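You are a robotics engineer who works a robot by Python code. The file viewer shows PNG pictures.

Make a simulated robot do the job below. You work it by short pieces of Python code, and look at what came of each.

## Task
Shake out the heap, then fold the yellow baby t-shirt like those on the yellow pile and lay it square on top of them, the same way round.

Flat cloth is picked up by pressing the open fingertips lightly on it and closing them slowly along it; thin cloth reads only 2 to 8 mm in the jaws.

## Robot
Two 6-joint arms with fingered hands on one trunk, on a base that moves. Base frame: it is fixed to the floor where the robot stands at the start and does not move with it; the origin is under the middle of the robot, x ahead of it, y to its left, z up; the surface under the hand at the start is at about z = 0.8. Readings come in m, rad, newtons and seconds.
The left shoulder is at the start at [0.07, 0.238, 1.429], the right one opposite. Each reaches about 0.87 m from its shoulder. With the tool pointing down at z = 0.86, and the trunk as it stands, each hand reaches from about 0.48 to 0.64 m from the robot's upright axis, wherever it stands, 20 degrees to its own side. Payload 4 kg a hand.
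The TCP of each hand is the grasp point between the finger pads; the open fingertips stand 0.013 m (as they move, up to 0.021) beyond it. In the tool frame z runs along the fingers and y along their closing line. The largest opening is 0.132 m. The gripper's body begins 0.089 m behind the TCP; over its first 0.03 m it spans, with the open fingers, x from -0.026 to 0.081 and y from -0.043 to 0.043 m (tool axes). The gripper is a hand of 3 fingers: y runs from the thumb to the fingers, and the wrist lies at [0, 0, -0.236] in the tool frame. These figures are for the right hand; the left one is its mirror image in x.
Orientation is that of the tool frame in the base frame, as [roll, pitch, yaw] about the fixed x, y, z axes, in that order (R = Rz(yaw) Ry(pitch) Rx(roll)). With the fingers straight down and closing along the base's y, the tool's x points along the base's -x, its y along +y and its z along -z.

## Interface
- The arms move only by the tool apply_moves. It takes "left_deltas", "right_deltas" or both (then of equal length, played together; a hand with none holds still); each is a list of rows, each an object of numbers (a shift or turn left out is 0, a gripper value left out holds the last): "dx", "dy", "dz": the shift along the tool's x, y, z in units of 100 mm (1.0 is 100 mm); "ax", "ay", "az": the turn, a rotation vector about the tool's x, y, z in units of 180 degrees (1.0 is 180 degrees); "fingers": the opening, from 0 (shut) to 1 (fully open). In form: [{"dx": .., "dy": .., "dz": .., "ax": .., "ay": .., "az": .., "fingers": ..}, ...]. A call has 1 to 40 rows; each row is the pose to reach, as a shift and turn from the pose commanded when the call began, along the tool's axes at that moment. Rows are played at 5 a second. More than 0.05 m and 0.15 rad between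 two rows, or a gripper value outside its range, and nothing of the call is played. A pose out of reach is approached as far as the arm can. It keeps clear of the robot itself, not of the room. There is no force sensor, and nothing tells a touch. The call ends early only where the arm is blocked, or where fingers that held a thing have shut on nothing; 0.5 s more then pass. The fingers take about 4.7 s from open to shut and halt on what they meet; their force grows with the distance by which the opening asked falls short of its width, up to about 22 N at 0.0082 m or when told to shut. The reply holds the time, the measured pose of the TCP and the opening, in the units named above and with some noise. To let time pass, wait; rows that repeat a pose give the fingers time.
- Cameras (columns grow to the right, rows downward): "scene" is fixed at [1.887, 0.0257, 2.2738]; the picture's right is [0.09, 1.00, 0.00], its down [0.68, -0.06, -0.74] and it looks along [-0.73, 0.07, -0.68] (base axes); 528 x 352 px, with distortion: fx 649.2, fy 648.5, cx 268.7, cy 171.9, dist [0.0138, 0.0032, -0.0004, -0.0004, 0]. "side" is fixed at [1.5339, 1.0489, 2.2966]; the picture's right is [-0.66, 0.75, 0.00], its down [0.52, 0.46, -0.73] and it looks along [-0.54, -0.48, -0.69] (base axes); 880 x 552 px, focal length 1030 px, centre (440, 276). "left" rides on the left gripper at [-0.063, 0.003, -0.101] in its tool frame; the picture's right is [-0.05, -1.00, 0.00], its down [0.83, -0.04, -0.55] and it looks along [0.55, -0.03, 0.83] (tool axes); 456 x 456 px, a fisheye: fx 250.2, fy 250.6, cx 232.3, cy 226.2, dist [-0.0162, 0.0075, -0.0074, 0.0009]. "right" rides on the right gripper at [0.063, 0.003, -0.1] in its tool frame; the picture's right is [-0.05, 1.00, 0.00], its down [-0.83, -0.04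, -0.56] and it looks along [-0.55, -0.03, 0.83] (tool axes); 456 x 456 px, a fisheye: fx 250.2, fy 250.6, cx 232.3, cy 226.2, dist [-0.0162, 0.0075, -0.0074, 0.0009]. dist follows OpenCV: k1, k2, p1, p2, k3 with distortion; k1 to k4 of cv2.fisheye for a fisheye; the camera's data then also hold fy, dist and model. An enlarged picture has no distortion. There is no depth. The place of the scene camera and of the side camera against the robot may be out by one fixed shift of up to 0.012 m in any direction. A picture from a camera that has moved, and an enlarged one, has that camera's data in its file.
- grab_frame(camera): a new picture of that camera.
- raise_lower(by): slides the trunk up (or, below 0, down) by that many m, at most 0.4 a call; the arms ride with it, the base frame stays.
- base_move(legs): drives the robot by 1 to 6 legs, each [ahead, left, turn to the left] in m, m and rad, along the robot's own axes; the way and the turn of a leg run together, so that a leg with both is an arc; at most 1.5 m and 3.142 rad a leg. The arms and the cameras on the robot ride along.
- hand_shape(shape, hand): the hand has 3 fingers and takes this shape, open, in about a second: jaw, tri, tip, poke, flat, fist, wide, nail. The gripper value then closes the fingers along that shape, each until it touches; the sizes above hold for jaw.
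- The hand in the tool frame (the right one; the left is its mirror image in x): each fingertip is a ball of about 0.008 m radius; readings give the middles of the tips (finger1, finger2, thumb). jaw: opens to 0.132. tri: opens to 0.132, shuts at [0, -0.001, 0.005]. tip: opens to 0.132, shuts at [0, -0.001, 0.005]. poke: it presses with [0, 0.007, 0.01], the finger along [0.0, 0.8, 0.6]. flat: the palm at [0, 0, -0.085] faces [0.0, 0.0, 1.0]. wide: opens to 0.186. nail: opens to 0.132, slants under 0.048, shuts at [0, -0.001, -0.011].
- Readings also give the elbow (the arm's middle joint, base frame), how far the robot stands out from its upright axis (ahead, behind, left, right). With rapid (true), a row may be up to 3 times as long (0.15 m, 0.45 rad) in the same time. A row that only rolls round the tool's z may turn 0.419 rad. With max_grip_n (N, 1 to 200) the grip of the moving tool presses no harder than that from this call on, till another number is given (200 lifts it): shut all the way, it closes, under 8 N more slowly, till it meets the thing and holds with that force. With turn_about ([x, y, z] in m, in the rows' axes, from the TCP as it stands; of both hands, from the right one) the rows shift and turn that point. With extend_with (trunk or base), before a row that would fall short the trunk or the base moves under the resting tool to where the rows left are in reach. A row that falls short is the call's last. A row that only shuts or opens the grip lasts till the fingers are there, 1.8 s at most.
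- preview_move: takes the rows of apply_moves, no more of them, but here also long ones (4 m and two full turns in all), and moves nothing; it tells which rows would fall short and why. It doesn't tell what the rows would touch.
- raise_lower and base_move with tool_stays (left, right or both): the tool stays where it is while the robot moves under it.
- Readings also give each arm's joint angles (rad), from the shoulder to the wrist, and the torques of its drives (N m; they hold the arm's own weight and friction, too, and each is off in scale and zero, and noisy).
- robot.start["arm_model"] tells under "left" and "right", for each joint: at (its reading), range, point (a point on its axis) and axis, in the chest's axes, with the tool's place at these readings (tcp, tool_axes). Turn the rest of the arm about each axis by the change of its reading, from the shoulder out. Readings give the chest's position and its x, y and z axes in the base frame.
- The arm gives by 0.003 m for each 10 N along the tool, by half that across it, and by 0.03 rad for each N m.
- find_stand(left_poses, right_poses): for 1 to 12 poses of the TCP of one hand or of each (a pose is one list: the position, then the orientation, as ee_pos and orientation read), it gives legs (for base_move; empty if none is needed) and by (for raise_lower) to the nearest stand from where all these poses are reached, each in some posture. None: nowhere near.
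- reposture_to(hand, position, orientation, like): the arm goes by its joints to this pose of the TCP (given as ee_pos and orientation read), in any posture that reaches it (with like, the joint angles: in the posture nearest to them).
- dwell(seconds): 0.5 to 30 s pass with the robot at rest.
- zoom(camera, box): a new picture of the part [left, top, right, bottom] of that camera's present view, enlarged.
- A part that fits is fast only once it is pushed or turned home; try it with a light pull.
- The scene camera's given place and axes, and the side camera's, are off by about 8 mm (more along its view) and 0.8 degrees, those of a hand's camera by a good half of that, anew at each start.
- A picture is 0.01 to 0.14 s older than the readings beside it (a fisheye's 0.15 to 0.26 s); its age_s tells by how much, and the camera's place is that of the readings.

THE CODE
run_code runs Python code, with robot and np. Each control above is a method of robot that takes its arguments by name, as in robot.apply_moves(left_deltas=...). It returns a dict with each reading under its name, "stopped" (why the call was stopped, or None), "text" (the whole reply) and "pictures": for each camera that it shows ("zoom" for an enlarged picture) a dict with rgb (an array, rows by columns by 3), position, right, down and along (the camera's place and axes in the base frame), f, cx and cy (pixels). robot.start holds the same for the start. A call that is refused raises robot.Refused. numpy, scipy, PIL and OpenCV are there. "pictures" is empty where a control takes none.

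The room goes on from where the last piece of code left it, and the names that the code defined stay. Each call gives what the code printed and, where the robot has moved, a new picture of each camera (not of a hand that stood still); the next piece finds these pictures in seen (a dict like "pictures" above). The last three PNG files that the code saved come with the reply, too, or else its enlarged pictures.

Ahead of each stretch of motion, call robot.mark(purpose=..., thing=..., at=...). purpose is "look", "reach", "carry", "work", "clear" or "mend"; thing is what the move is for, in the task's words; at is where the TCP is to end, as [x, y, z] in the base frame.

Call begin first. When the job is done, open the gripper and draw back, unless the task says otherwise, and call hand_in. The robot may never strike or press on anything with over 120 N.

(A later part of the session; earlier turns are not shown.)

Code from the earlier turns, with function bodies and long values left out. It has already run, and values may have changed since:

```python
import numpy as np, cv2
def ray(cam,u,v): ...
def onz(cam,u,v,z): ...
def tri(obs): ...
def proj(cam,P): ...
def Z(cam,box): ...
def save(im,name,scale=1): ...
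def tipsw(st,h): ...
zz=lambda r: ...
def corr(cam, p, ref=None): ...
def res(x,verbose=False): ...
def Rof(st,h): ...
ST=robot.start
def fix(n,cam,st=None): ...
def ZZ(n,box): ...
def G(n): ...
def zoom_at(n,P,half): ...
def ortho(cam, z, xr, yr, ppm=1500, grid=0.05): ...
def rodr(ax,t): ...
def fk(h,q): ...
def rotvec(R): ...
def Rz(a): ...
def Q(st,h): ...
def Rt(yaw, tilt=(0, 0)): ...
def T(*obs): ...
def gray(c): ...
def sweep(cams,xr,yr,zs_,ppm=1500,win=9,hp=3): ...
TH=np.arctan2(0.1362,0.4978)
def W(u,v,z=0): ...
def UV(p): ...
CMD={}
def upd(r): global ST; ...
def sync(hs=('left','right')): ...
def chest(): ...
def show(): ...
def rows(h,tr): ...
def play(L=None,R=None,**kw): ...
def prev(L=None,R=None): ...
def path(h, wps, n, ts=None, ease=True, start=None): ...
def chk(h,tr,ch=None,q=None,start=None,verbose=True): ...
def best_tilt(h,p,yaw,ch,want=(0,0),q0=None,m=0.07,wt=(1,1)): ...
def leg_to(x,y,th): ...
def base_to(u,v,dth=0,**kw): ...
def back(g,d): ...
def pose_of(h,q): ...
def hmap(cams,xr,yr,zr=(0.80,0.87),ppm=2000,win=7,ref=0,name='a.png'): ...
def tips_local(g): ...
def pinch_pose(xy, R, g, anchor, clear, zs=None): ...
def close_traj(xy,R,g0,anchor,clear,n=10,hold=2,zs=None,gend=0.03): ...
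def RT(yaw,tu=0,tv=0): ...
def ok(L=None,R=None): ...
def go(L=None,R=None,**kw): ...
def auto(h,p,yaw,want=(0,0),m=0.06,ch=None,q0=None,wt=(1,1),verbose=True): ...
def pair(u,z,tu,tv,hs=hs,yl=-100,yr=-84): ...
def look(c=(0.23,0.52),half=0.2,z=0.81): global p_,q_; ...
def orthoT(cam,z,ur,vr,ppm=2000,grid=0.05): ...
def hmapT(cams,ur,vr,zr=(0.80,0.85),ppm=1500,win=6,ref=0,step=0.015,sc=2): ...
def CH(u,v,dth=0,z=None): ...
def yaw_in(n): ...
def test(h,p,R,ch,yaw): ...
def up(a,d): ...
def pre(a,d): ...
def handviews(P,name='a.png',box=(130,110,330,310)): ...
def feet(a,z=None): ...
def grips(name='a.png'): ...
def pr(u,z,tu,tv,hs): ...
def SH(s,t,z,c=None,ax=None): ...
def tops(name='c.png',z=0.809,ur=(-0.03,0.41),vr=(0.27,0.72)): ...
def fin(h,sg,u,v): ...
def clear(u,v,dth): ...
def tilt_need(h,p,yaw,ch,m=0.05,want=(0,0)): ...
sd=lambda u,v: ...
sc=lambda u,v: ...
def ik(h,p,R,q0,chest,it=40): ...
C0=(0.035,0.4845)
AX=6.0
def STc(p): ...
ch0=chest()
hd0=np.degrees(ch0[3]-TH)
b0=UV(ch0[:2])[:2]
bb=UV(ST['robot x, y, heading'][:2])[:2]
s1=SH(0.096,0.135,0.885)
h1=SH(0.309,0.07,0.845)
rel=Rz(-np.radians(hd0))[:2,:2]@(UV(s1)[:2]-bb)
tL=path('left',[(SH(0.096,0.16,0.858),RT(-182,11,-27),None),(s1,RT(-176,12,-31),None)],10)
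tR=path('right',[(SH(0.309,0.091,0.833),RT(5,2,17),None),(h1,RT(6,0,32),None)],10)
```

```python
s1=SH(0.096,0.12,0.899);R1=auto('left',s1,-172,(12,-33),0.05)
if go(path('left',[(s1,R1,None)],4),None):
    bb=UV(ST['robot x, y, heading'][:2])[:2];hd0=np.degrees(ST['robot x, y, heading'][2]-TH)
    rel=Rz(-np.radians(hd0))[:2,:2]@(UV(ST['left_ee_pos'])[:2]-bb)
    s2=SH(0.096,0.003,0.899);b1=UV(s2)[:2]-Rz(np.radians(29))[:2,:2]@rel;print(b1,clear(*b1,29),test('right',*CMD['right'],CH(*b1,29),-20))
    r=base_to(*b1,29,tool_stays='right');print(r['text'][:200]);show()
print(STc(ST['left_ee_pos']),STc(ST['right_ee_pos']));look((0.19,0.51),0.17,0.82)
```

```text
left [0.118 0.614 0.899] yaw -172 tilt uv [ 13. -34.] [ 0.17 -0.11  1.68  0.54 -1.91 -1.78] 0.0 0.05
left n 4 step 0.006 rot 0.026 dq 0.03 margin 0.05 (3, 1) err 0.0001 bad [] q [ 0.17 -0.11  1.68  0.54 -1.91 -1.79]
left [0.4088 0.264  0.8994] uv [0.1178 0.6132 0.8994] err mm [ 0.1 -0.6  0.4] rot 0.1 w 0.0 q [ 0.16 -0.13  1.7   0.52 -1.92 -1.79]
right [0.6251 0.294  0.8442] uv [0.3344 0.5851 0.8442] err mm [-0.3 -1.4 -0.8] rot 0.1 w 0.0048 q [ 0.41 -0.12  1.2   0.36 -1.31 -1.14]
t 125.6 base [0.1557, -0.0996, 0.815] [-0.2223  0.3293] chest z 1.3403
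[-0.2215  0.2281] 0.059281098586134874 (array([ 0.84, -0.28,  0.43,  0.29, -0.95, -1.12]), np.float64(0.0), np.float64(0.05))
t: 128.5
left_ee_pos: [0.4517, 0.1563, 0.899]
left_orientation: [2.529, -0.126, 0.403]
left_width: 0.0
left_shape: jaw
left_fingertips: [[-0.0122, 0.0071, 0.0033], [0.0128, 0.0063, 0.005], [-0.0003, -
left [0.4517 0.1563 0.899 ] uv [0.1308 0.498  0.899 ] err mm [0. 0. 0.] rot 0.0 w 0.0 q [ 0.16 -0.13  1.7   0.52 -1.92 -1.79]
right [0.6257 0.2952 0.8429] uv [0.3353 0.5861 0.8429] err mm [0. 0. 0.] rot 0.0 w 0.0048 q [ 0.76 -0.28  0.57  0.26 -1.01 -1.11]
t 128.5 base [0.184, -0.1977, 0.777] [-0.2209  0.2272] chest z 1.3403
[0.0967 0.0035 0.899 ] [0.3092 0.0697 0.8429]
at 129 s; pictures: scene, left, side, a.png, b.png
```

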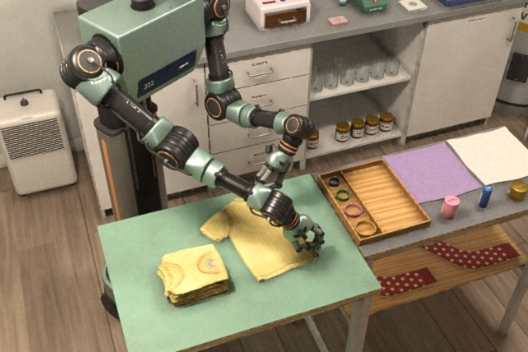

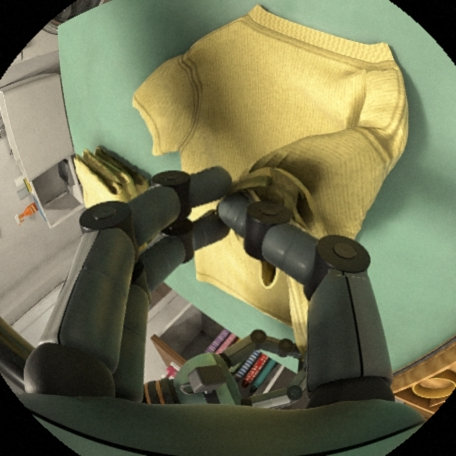

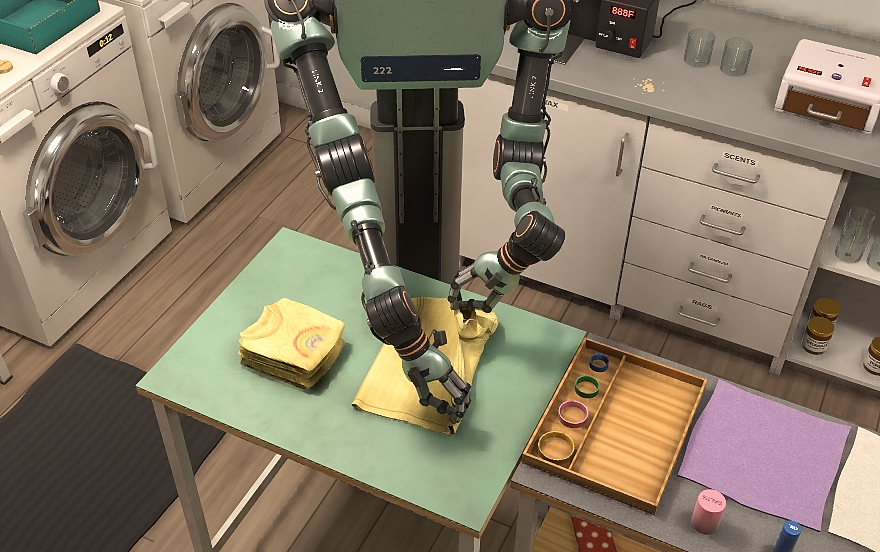

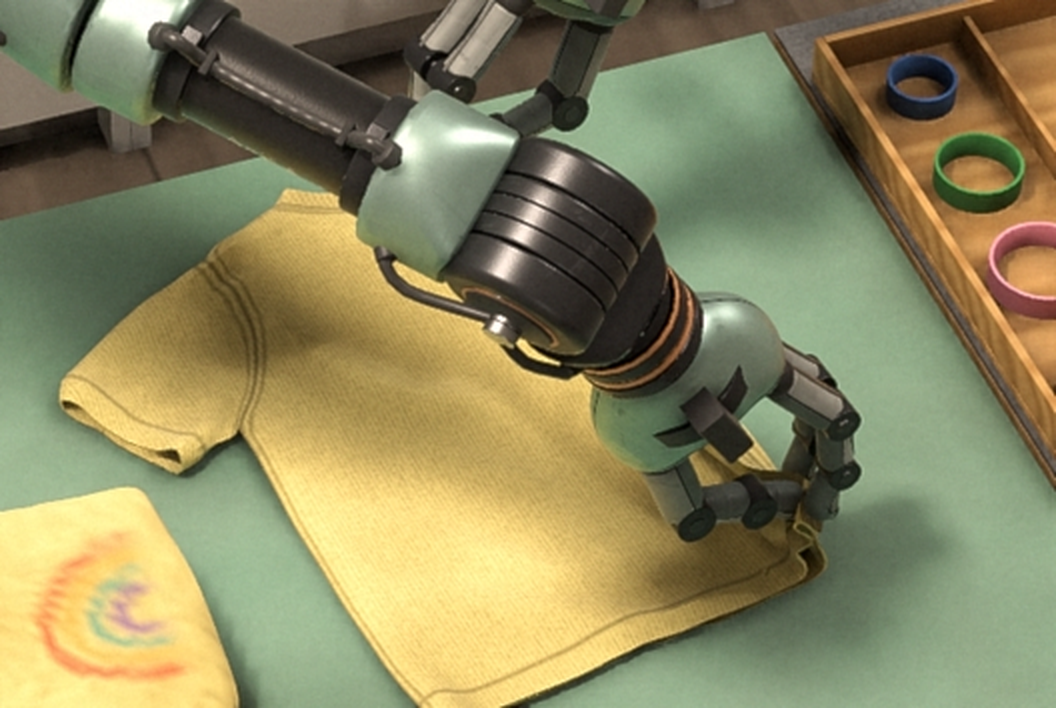

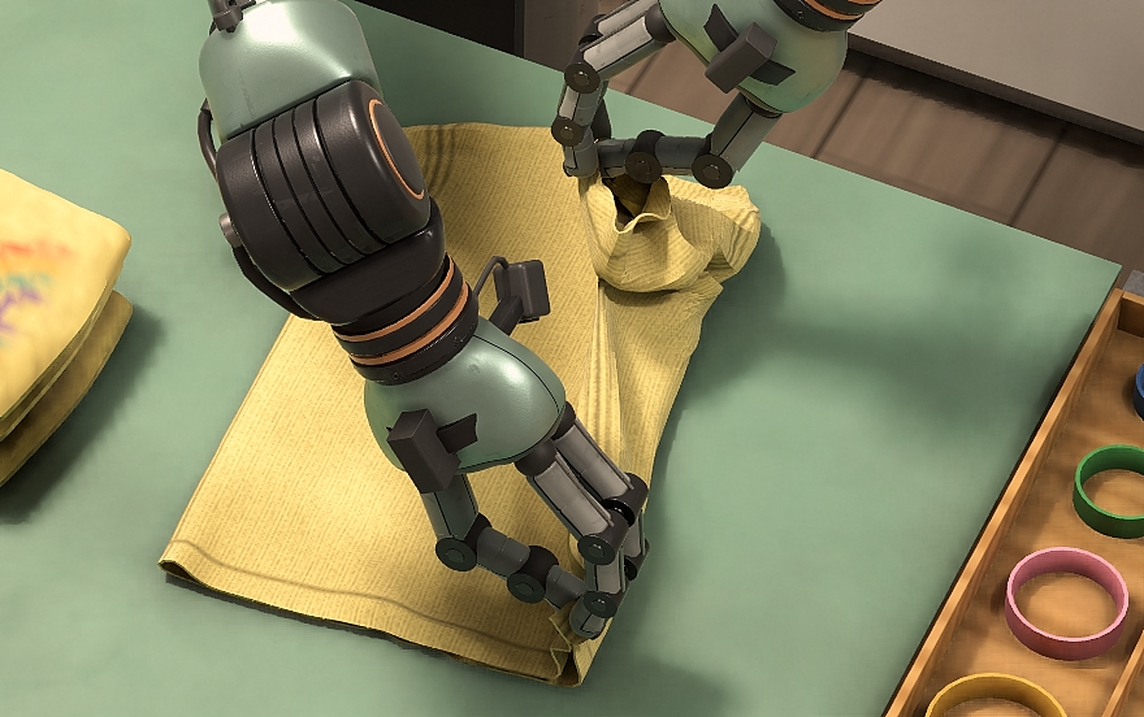

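```python
pe=SH(0.096,-0.032,0.846);Re=auto('left',pe,-168,(12,-34),0.04)
tL=path('left',[(SH(0.096,-0.02,0.875),RT(-171,13,-38),None),(pe,Re,None)],10)
tR=path('right',[(SH(0.309,0.053,0.839),RT(5,1,30),None),(SH(0.309,0.041,0.829),RT(6,1,26),None)],10)
go(tL,tR);look((0.19,0.51),0.17,0.82)
def overlay(c,pts_,name=None,sc=1.0,col=(255,0,0)):
    im=cv2.resize(np.ascontiguousarray(c['rgb']),None,fx=sc,fy=sc,interpolation=cv2.INTER_CUBIC)
    for line in pts_:
        uv=proj(c,np.array(line))*sc
        for i in range(0,len(uv)-1,2): cv2.line(im,tuple(uv[i].astype(int)),tuple(uv[i+1].astype(int)),col,1)
    if name: save(im,name)
    return im
def lines(ts_,z=0.812,s=(0,0.35)): return [[SH(s_,t,z) for s_ in np.linspace(*s,70)] for t in ts_]
overlay(q_,lines([0.0735,0]),'b.png',1.3)
save(np.hstack([overlay(G('right'),lines([0.0735,0]),sc=1.7),overlay(G('left'),lines([0.0735,0]),sc=1.7)]),'c.png')
```

```text
left [0.134 0.463 0.846] yaw -168 tilt uv [ 15. -40.] [ 0.11 -0.13  1.52  0.63 -1.72 -1.78] 0.0 0.04
left n 10 step 0.008 rot 0.025 dq 0.03 margin 0.03 (3, 1) err 0.0002 bad [] q [ 0.1  -0.13  1.53  0.62 -1.72 -1.78]
right n 10 step 0.004 rot 0.018 dq 0.04 margin 0.02 (4, 1) err 0.0001 bad [] q [ 0.75 -0.28  0.58  0.16 -1.06 -1.06]
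left [0.4637 0.1229 0.8463] uv [0.1335 0.4627 0.8463] err mm [-0.3 -0.1  0.3] rot 0.1 w 0.0 q [ 0.09 -0.13  1.55  0.62 -1.73 -1.78]
right [0.6355 0.2682 0.8295] uv [0.3376 0.5575 0.8295] err mm [-0.4 -0.2  0.5] rot 0.4 w 0.0048 q [ 0.72 -0.28  0.65  0.15 -1.08 -1.06]
t 131.7 base [0.1839, -0.1977, 0.777] [-0.221   0.2273] chest z 1.3403
at 132 s; pictures: scene, right, left, side, a.png, b.png, c.png
```

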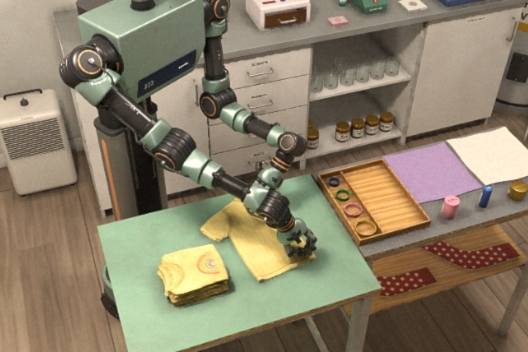

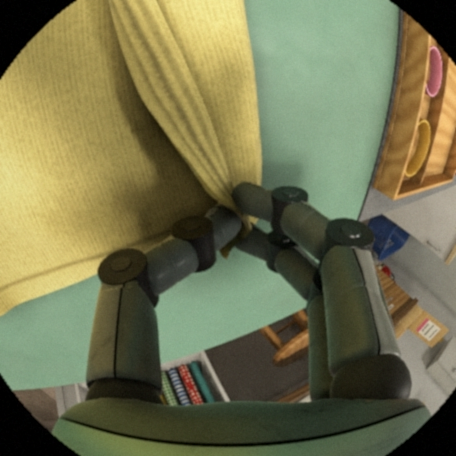

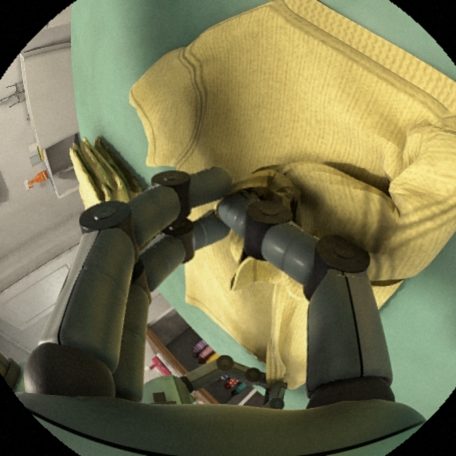

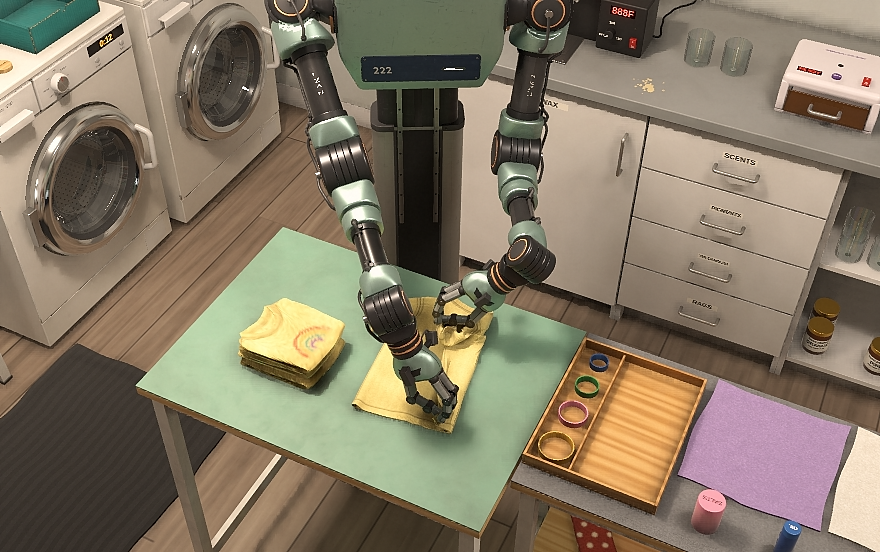

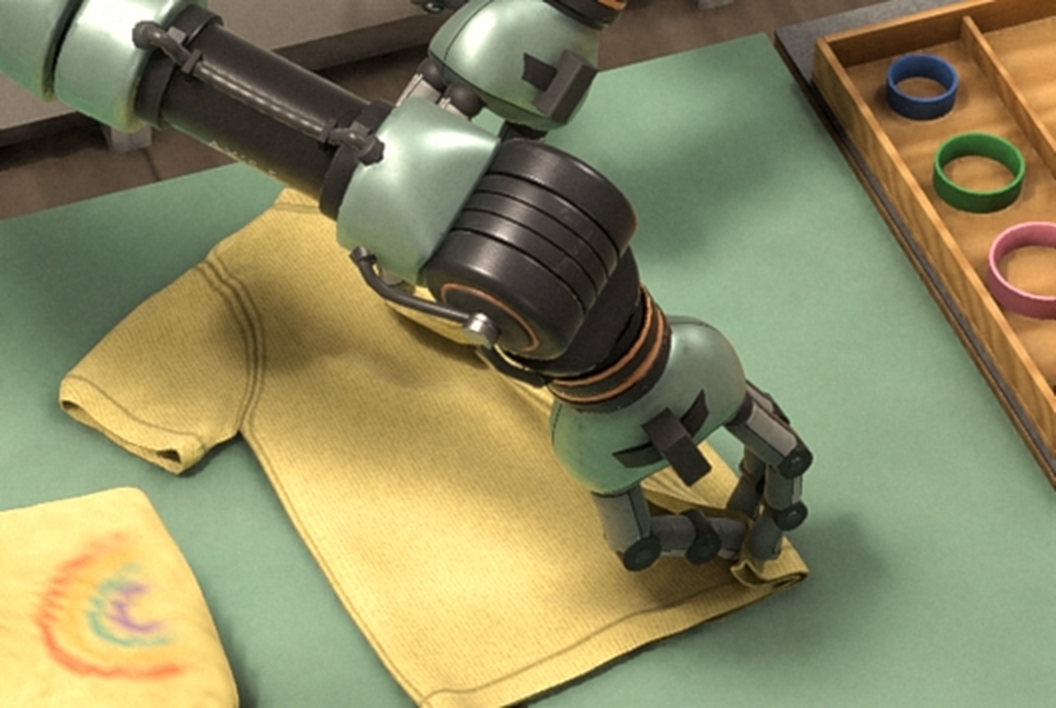

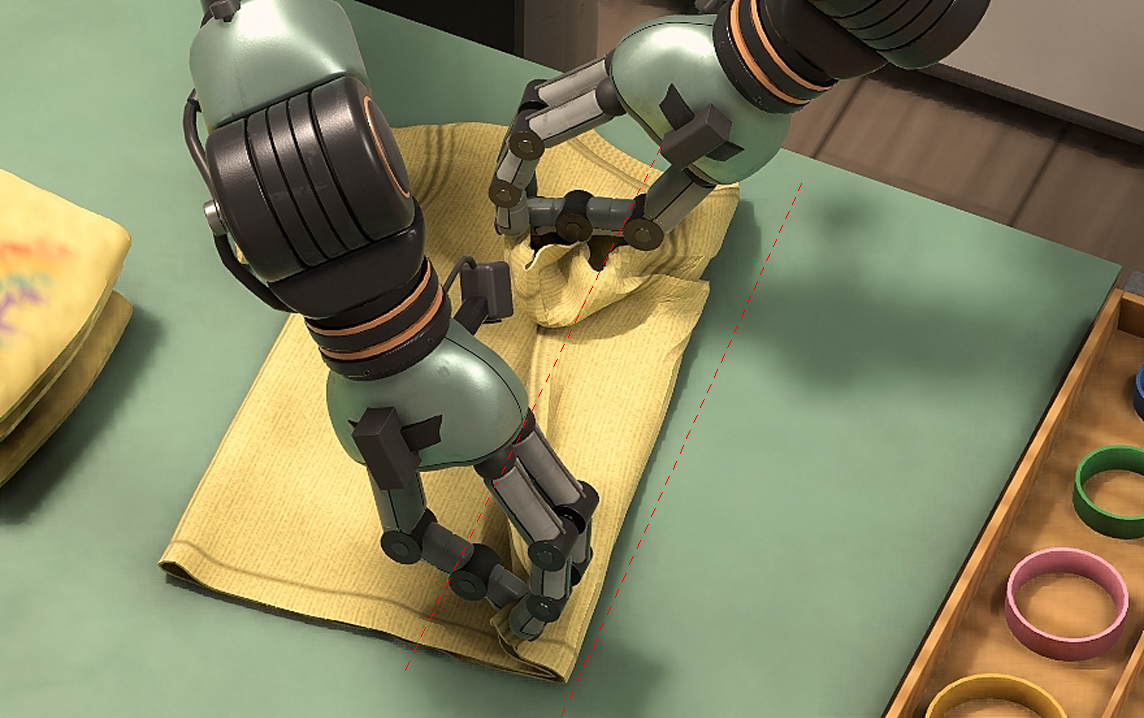

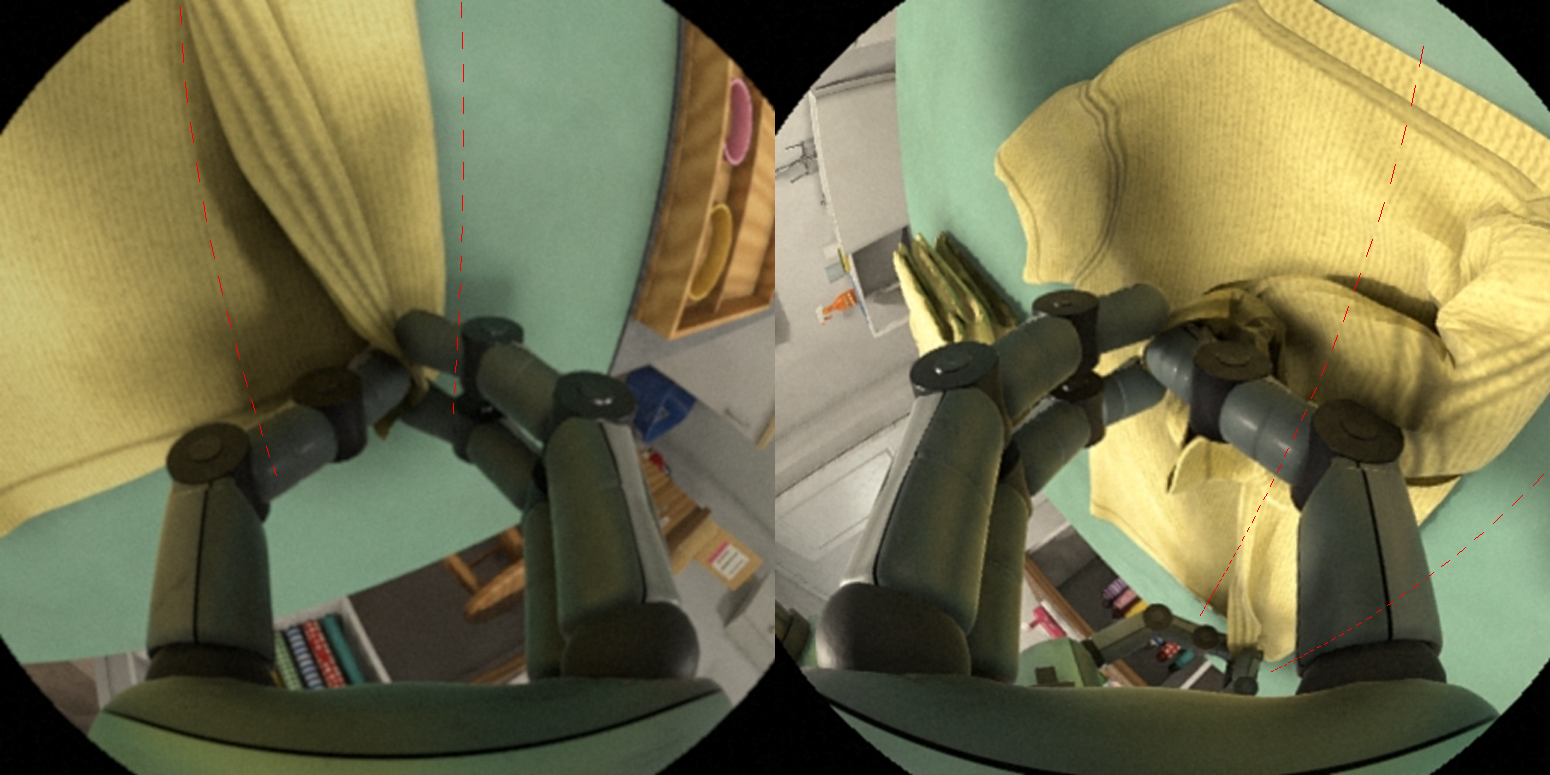

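```python
s5=zoom_at('side',SH(0.09,0.02,0.82),0.065);overlay(s5,lines([0.0735,0],0.815),'a.png',1.5)
l2=ZZ('left',[230,40,456,300]);overlay(l2,lines([0.0735,0],0.815),'b.png',2)
r2=ZZ('right',[90,0,300,200]);overlay(r2,lines([0.0735,0],0.812),'c.png',2)
```

```text
at 132 s; pictures: a.png, b.png, c.png
```

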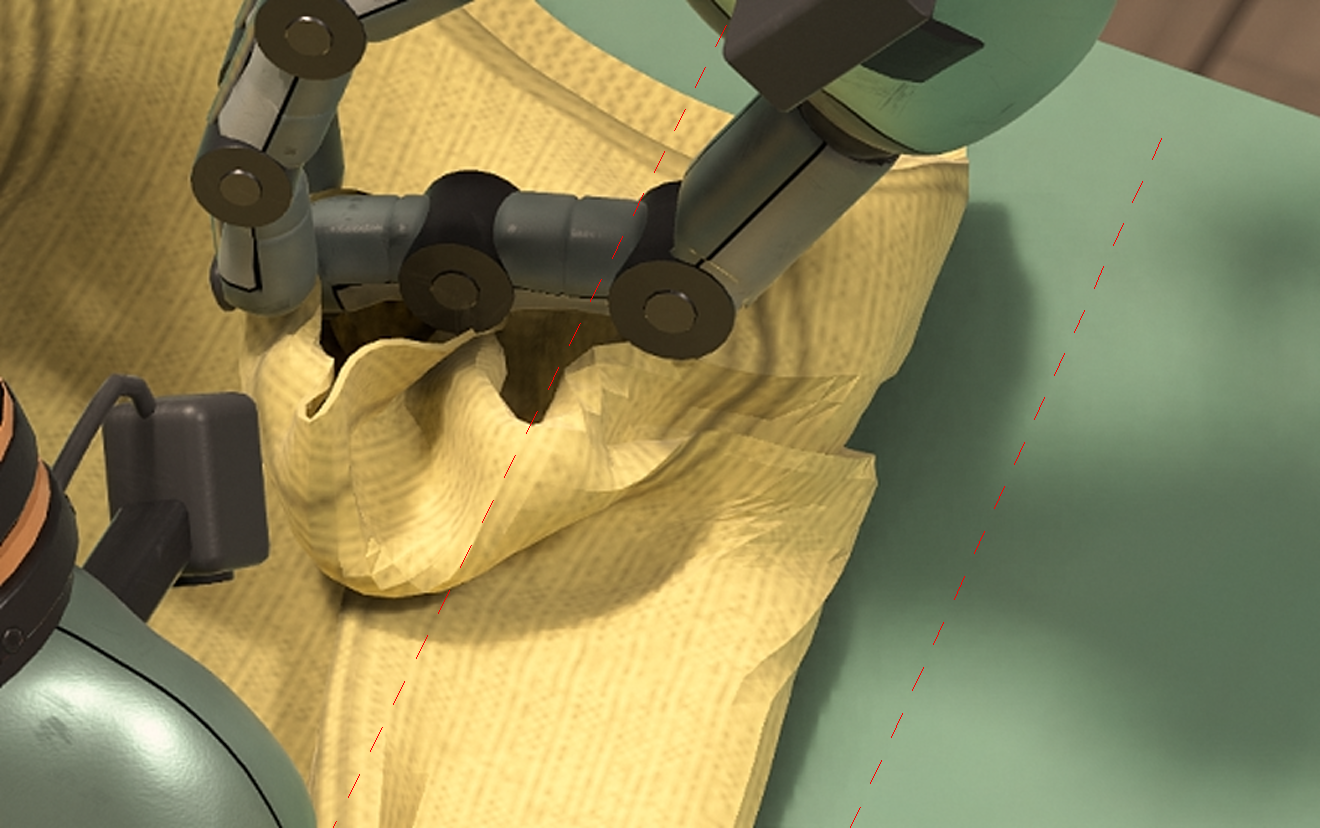

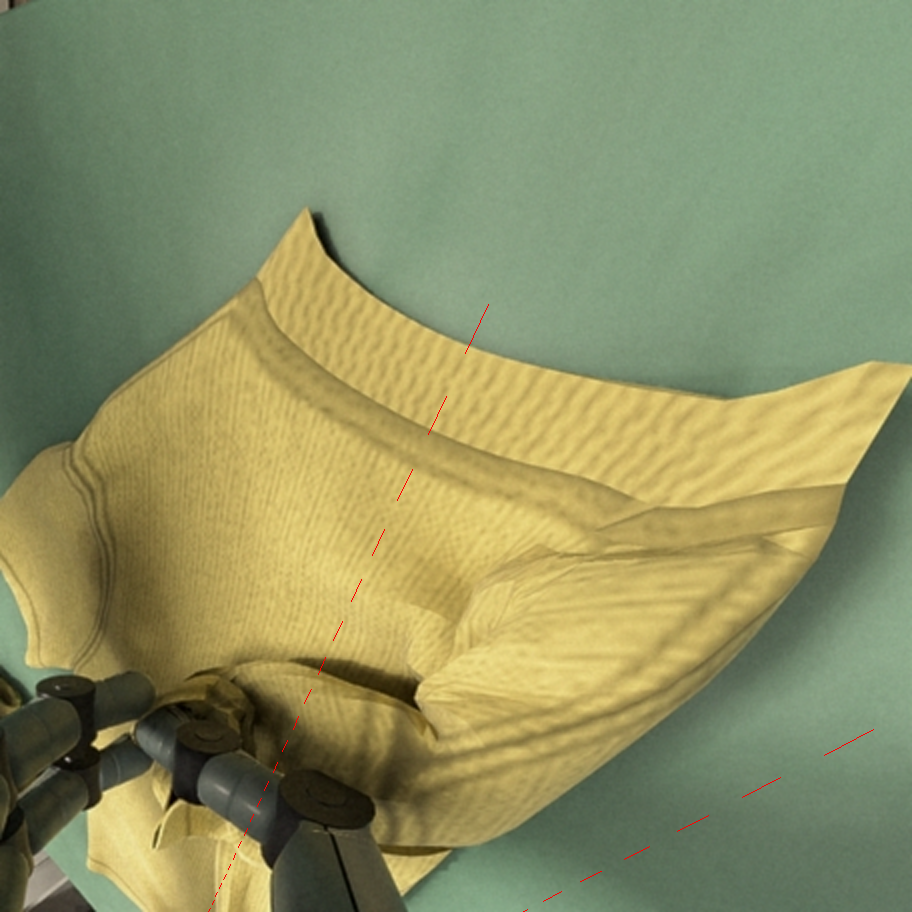

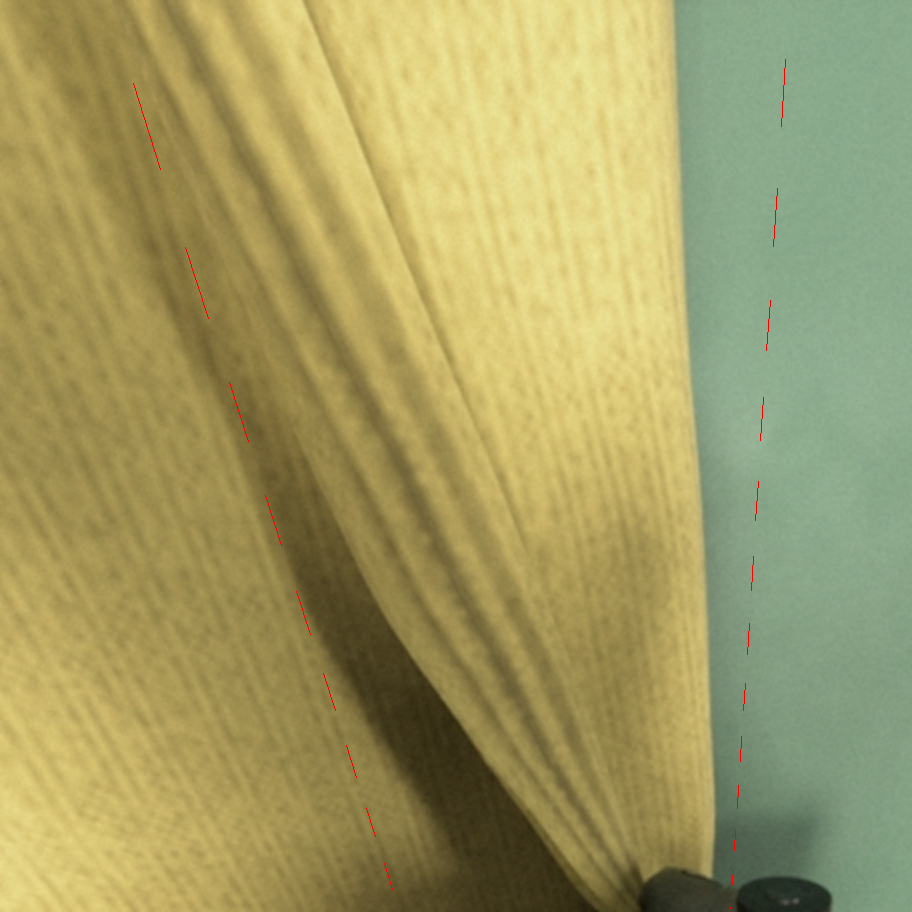

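```python
w1=SH(0.096,0.0,0.878);w2=SH(0.094,0.052,0.897);w3=SH(0.094,0.04,0.882)
tL=path('left',[(w1,auto('left',w1,-170,(10,-34),0.05),None),(w2,auto('left',w2,-172,(8,-24),0.05),None),(w3,auto('left',w3,-170,(8,-24),0.05),None)],14,ts=[0.35,0.78,1])
go(tL,None)
s5=zoom_at('side',SH(0.15,0.02,0.82),0.12);overlay(s5,lines([0.0735,0],0.812),'a.png',1.5)
l2=ZZ('left',[150,10,456,330]);overlay(l2,lines([0.0735,0],0.812),'b.png',2)
```

```text
left [0.13  0.495 0.878] yaw -170 tilt uv [ 11. -35.] [ 0.17 -0.11  1.6   0.54 -1.87 -1.74] 0.0 0.05
left [0.123 0.546 0.897] yaw -172 tilt uv [  8. -24.] [ 0.21 -0.09  1.69  0.37 -1.96 -1.79] 0.0001 0.05
left [0.124 0.534 0.882] yaw -170 tilt uv [  9. -25.] [ 0.19 -0.11  1.67  0.37 -1.91 -1.77] 0.0001 0.05
left n 14 step 0.015 rot 0.044 dq 0.05 margin 0.04 (0, 1) err 0.0002 bad [] q [ 0.19 -0.11  1.66  0.37 -1.91 -1.77]
left [0.436  0.1891 0.8822] uv [0.1243 0.5338 0.8822] err mm [ 0.1 -0.3  0.2] rot 0.2 w 0.0 q [ 0.18 -0.11  1.69  0.37 -1.91 -1.76]
right [0.6357 0.2682 0.8295] uv [0.3378 0.5574 0.8295] err mm [-0.2 -0.2  0.5] rot 0.5 w 0.0048 q [ 0.72 -0.28  0.65  0.15 -1.08 -1.06]
t 134.9 base [0.1839, -0.1977, 0.777] [-0.221   0.2273] chest z 1.3403
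at 135 s; pictures: scene, left, side, a.png, b.png
```

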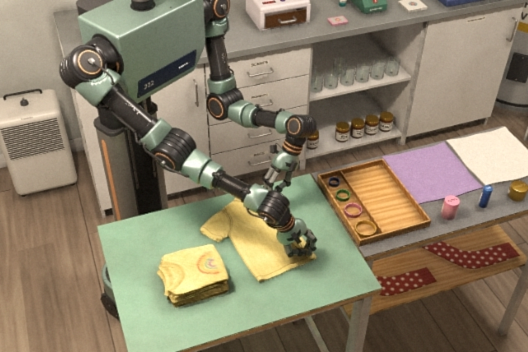

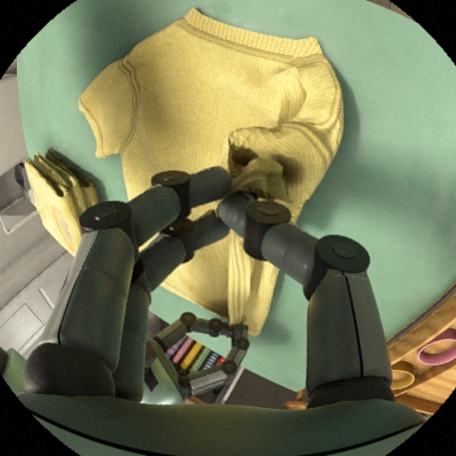

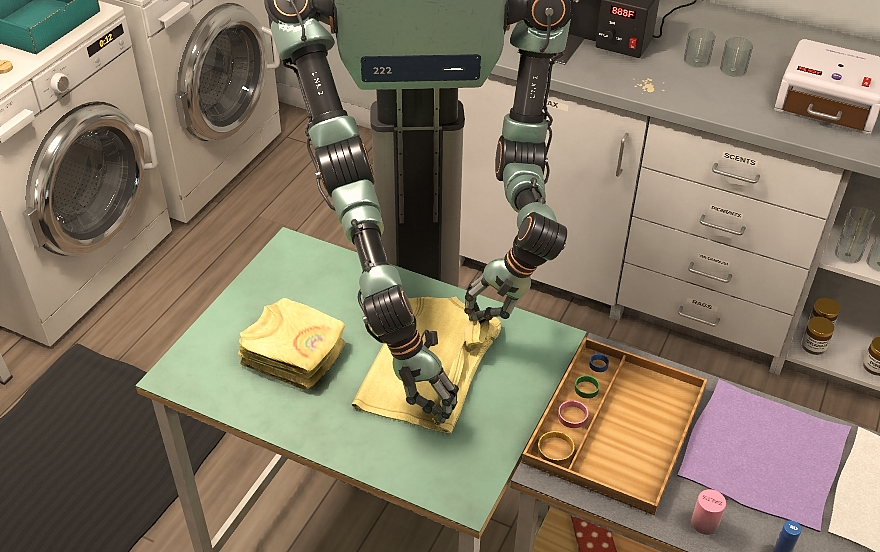

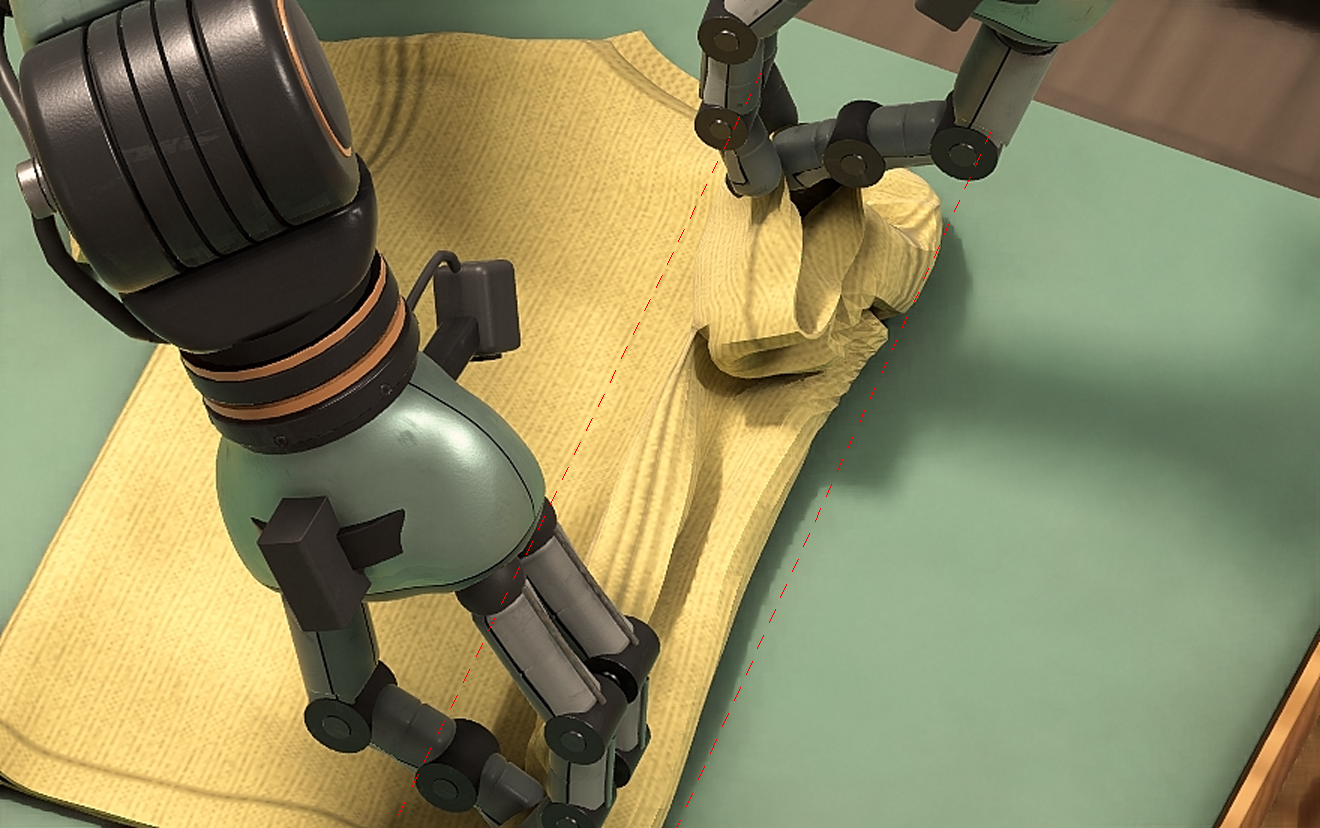

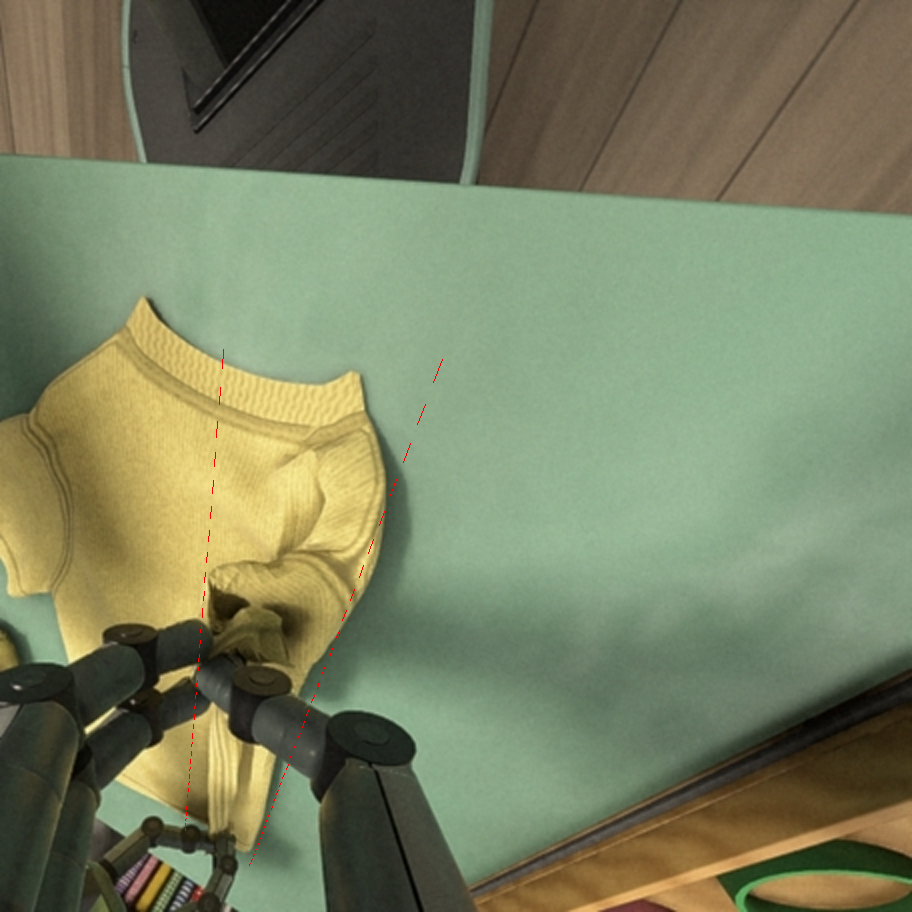

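```python
ws=[SH(0.092,0.066,0.908),SH(0.093,0.042,0.88),SH(0.094,0.01,0.86),SH(0.094,-0.012,0.844)]
tL=path('left',[(w,auto('left',w,-170,(8,-22),0.045),None) for w in ws],20,ts=[0.25,0.52,0.78,1])
go(tL,None)
s5=zoom_at('side',SH(0.15,0.02,0.82),0.12);overlay(s5,lines([0.0735,0],0.812),'a.png',1.5)
l2=ZZ('left',[150,10,456,330]);overlay(l2,lines([0.0735,0],0.812),'b.png',2)
```

```text
left [0.12  0.56  0.908] yaw -170 tilt uv [  9. -22.] [ 0.21 -0.06  1.74  0.39 -1.96 -1.75] 0.0001 0.05
left [0.123 0.536 0.88 ] yaw -170 tilt uv [  9. -24.] [ 0.18 -0.12  1.68  0.34 -1.9  -1.78] 0.0001 0.04
left [0.127 0.504 0.86 ] yaw -170 tilt uv [ 11. -30.] [ 0.13 -0.12  1.62  0.46 -1.81 -1.79] 0.0002 0.04
left [0.13  0.482 0.844] yaw -170 tilt uv [ 14. -36.] [ 0.11 -0.12  1.56  0.55 -1.73 -1.81] 0.0 0.04
left n 20 step 0.011 rot 0.027 dq 0.03 margin 0.04 (14, 1) err 0.0002 bad [] q [ 0.11 -0.12  1.56  0.56 -1.73 -1.81]
left [0.4552 0.1407 0.8436] uv [0.13   0.4821 0.8436] err mm [ 0.4 -0.2 -0.4] rot 0.2 w 0.0 q [ 0.1  -0.12  1.58  0.55 -1.74 -1.81]
right [0.6357 0.2682 0.8295] uv [0.3378 0.5574 0.8295] err mm [-0.2 -0.2  0.5] rot 0.5 w 0.0048 q [ 0.72 -0.28  0.65  0.15 -1.08 -1.06]
t 139.5 base [0.1839, -0.1977, 0.777] [-0.221   0.2273] chest z 1.3403
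at 140 s; pictures: scene, left, side, a.png, b.png
```

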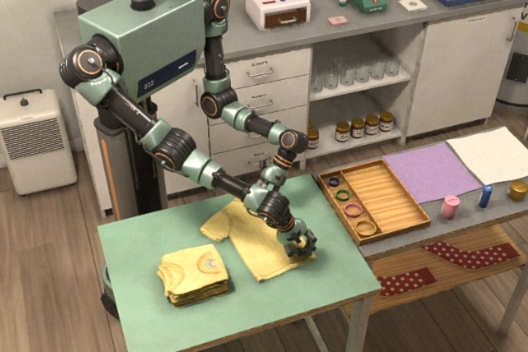

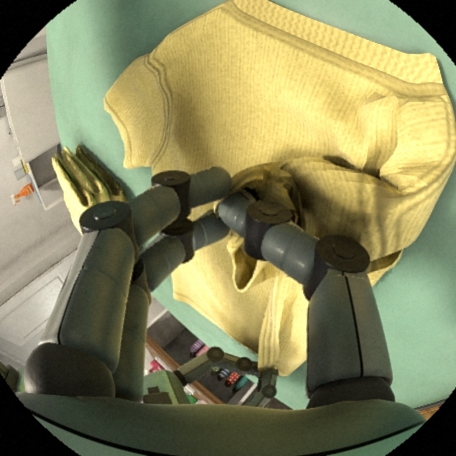

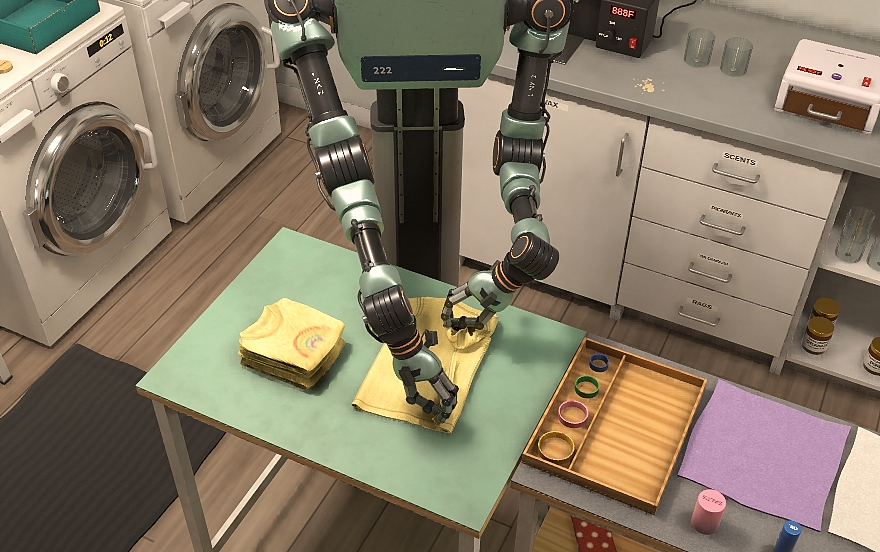

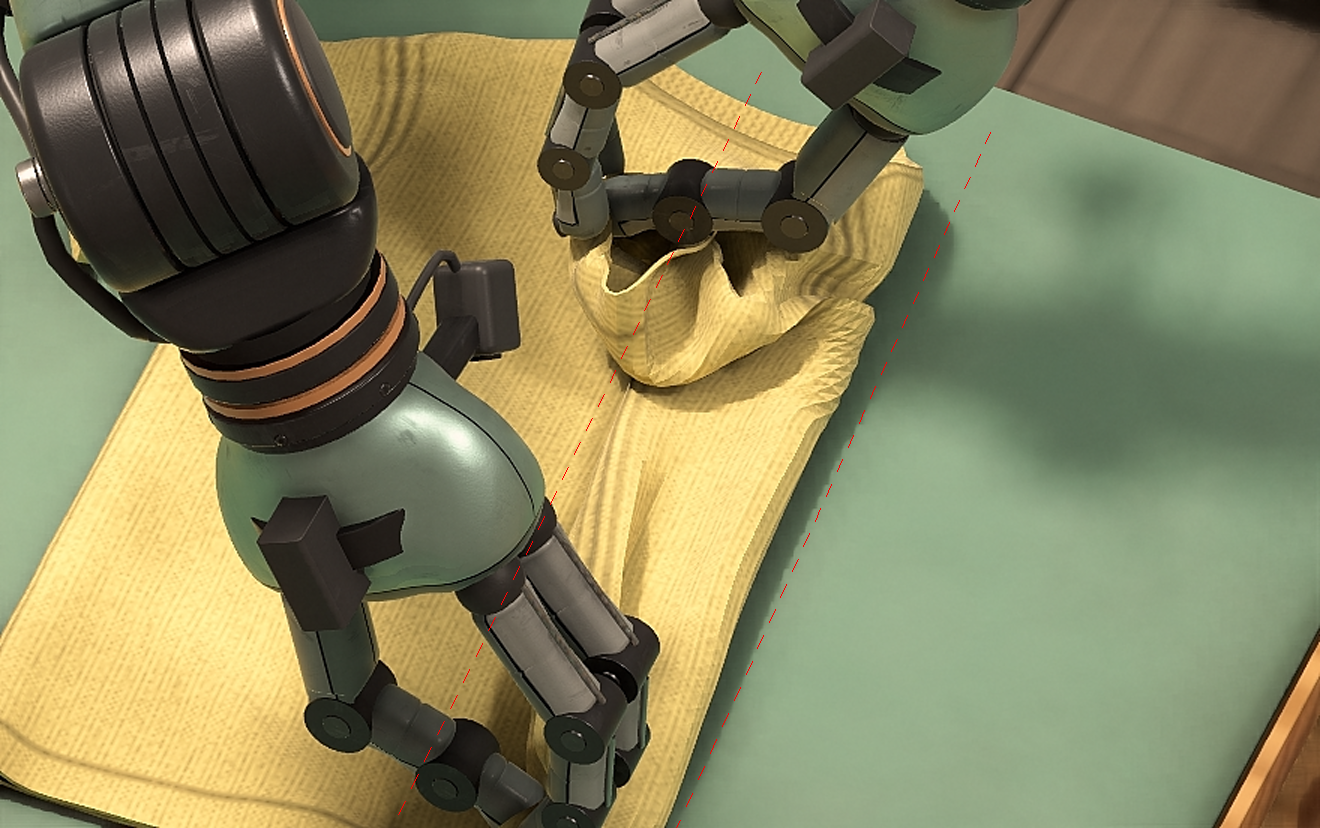

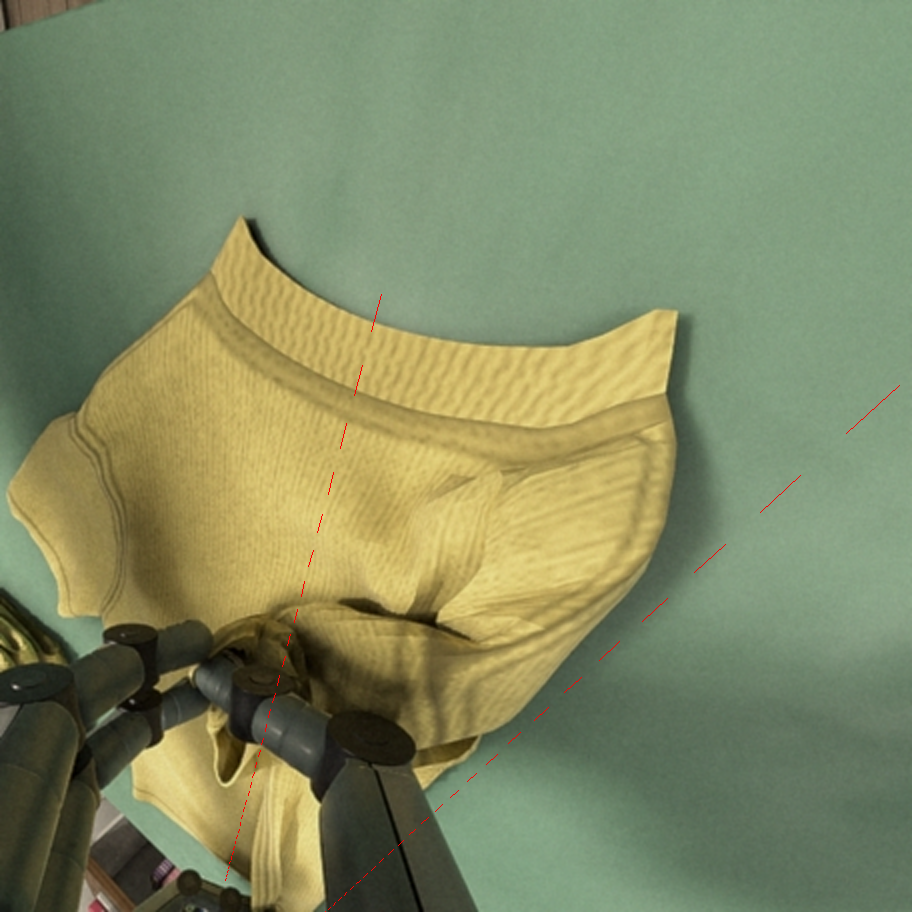

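```python
ws=[SH(0.078,-0.002,0.853),SH(0.066,-0.008,0.845)]
tL=path('left',[(w,auto('left',w,y,(8,-22),0.045),None) for w,y in zip(ws,(-172,-176))],7)
go(tL,None)
s5=zoom_at('side',SH(0.15,0.02,0.82),0.12);overlay(s5,lines([0.0735,0],0.812),'a.png',1.5)
l2=ZZ('left',[150,10,456,330]);overlay(l2,lines([0.0735,0],0.812),'b.png',2)
```

```text
left [0.113 0.491 0.853] yaw -172 tilt uv [ 12. -32.] [ 0.08 -0.12  1.65  0.49 -1.8  -1.83] 0.0 0.04
left [0.101 0.483 0.845] yaw -176 tilt uv [ 12. -32.] [ 0.03 -0.12  1.68  0.49 -1.78 -1.91] 0.0 0.04
left n 7 step 0.007 rot 0.028 dq 0.03 margin 0.04 (6, 1) err 0.0001 bad [] q [ 0.03 -0.13  1.68  0.48 -1.78 -1.91]
left [0.4268 0.134  0.8451] uv [0.1009 0.4831 0.8451] err mm [-0.5 -0.5  0.1] rot 0.4 w 0.0 q [ 0.02 -0.13  1.7   0.47 -1.79 -1.91]
right [0.6357 0.2681 0.8295] uv [0.3378 0.5573 0.8295] err mm [-0.2 -0.3  0.5] rot 0.4 w 0.0048 q [ 0.72 -0.28  0.65  0.15 -1.08 -1.06]
t 141.3 base [0.1839, -0.1977, 0.777] [-0.221   0.2273] chest z 1.3403
at 141 s; pictures: scene, left, side, a.png, b.png
```

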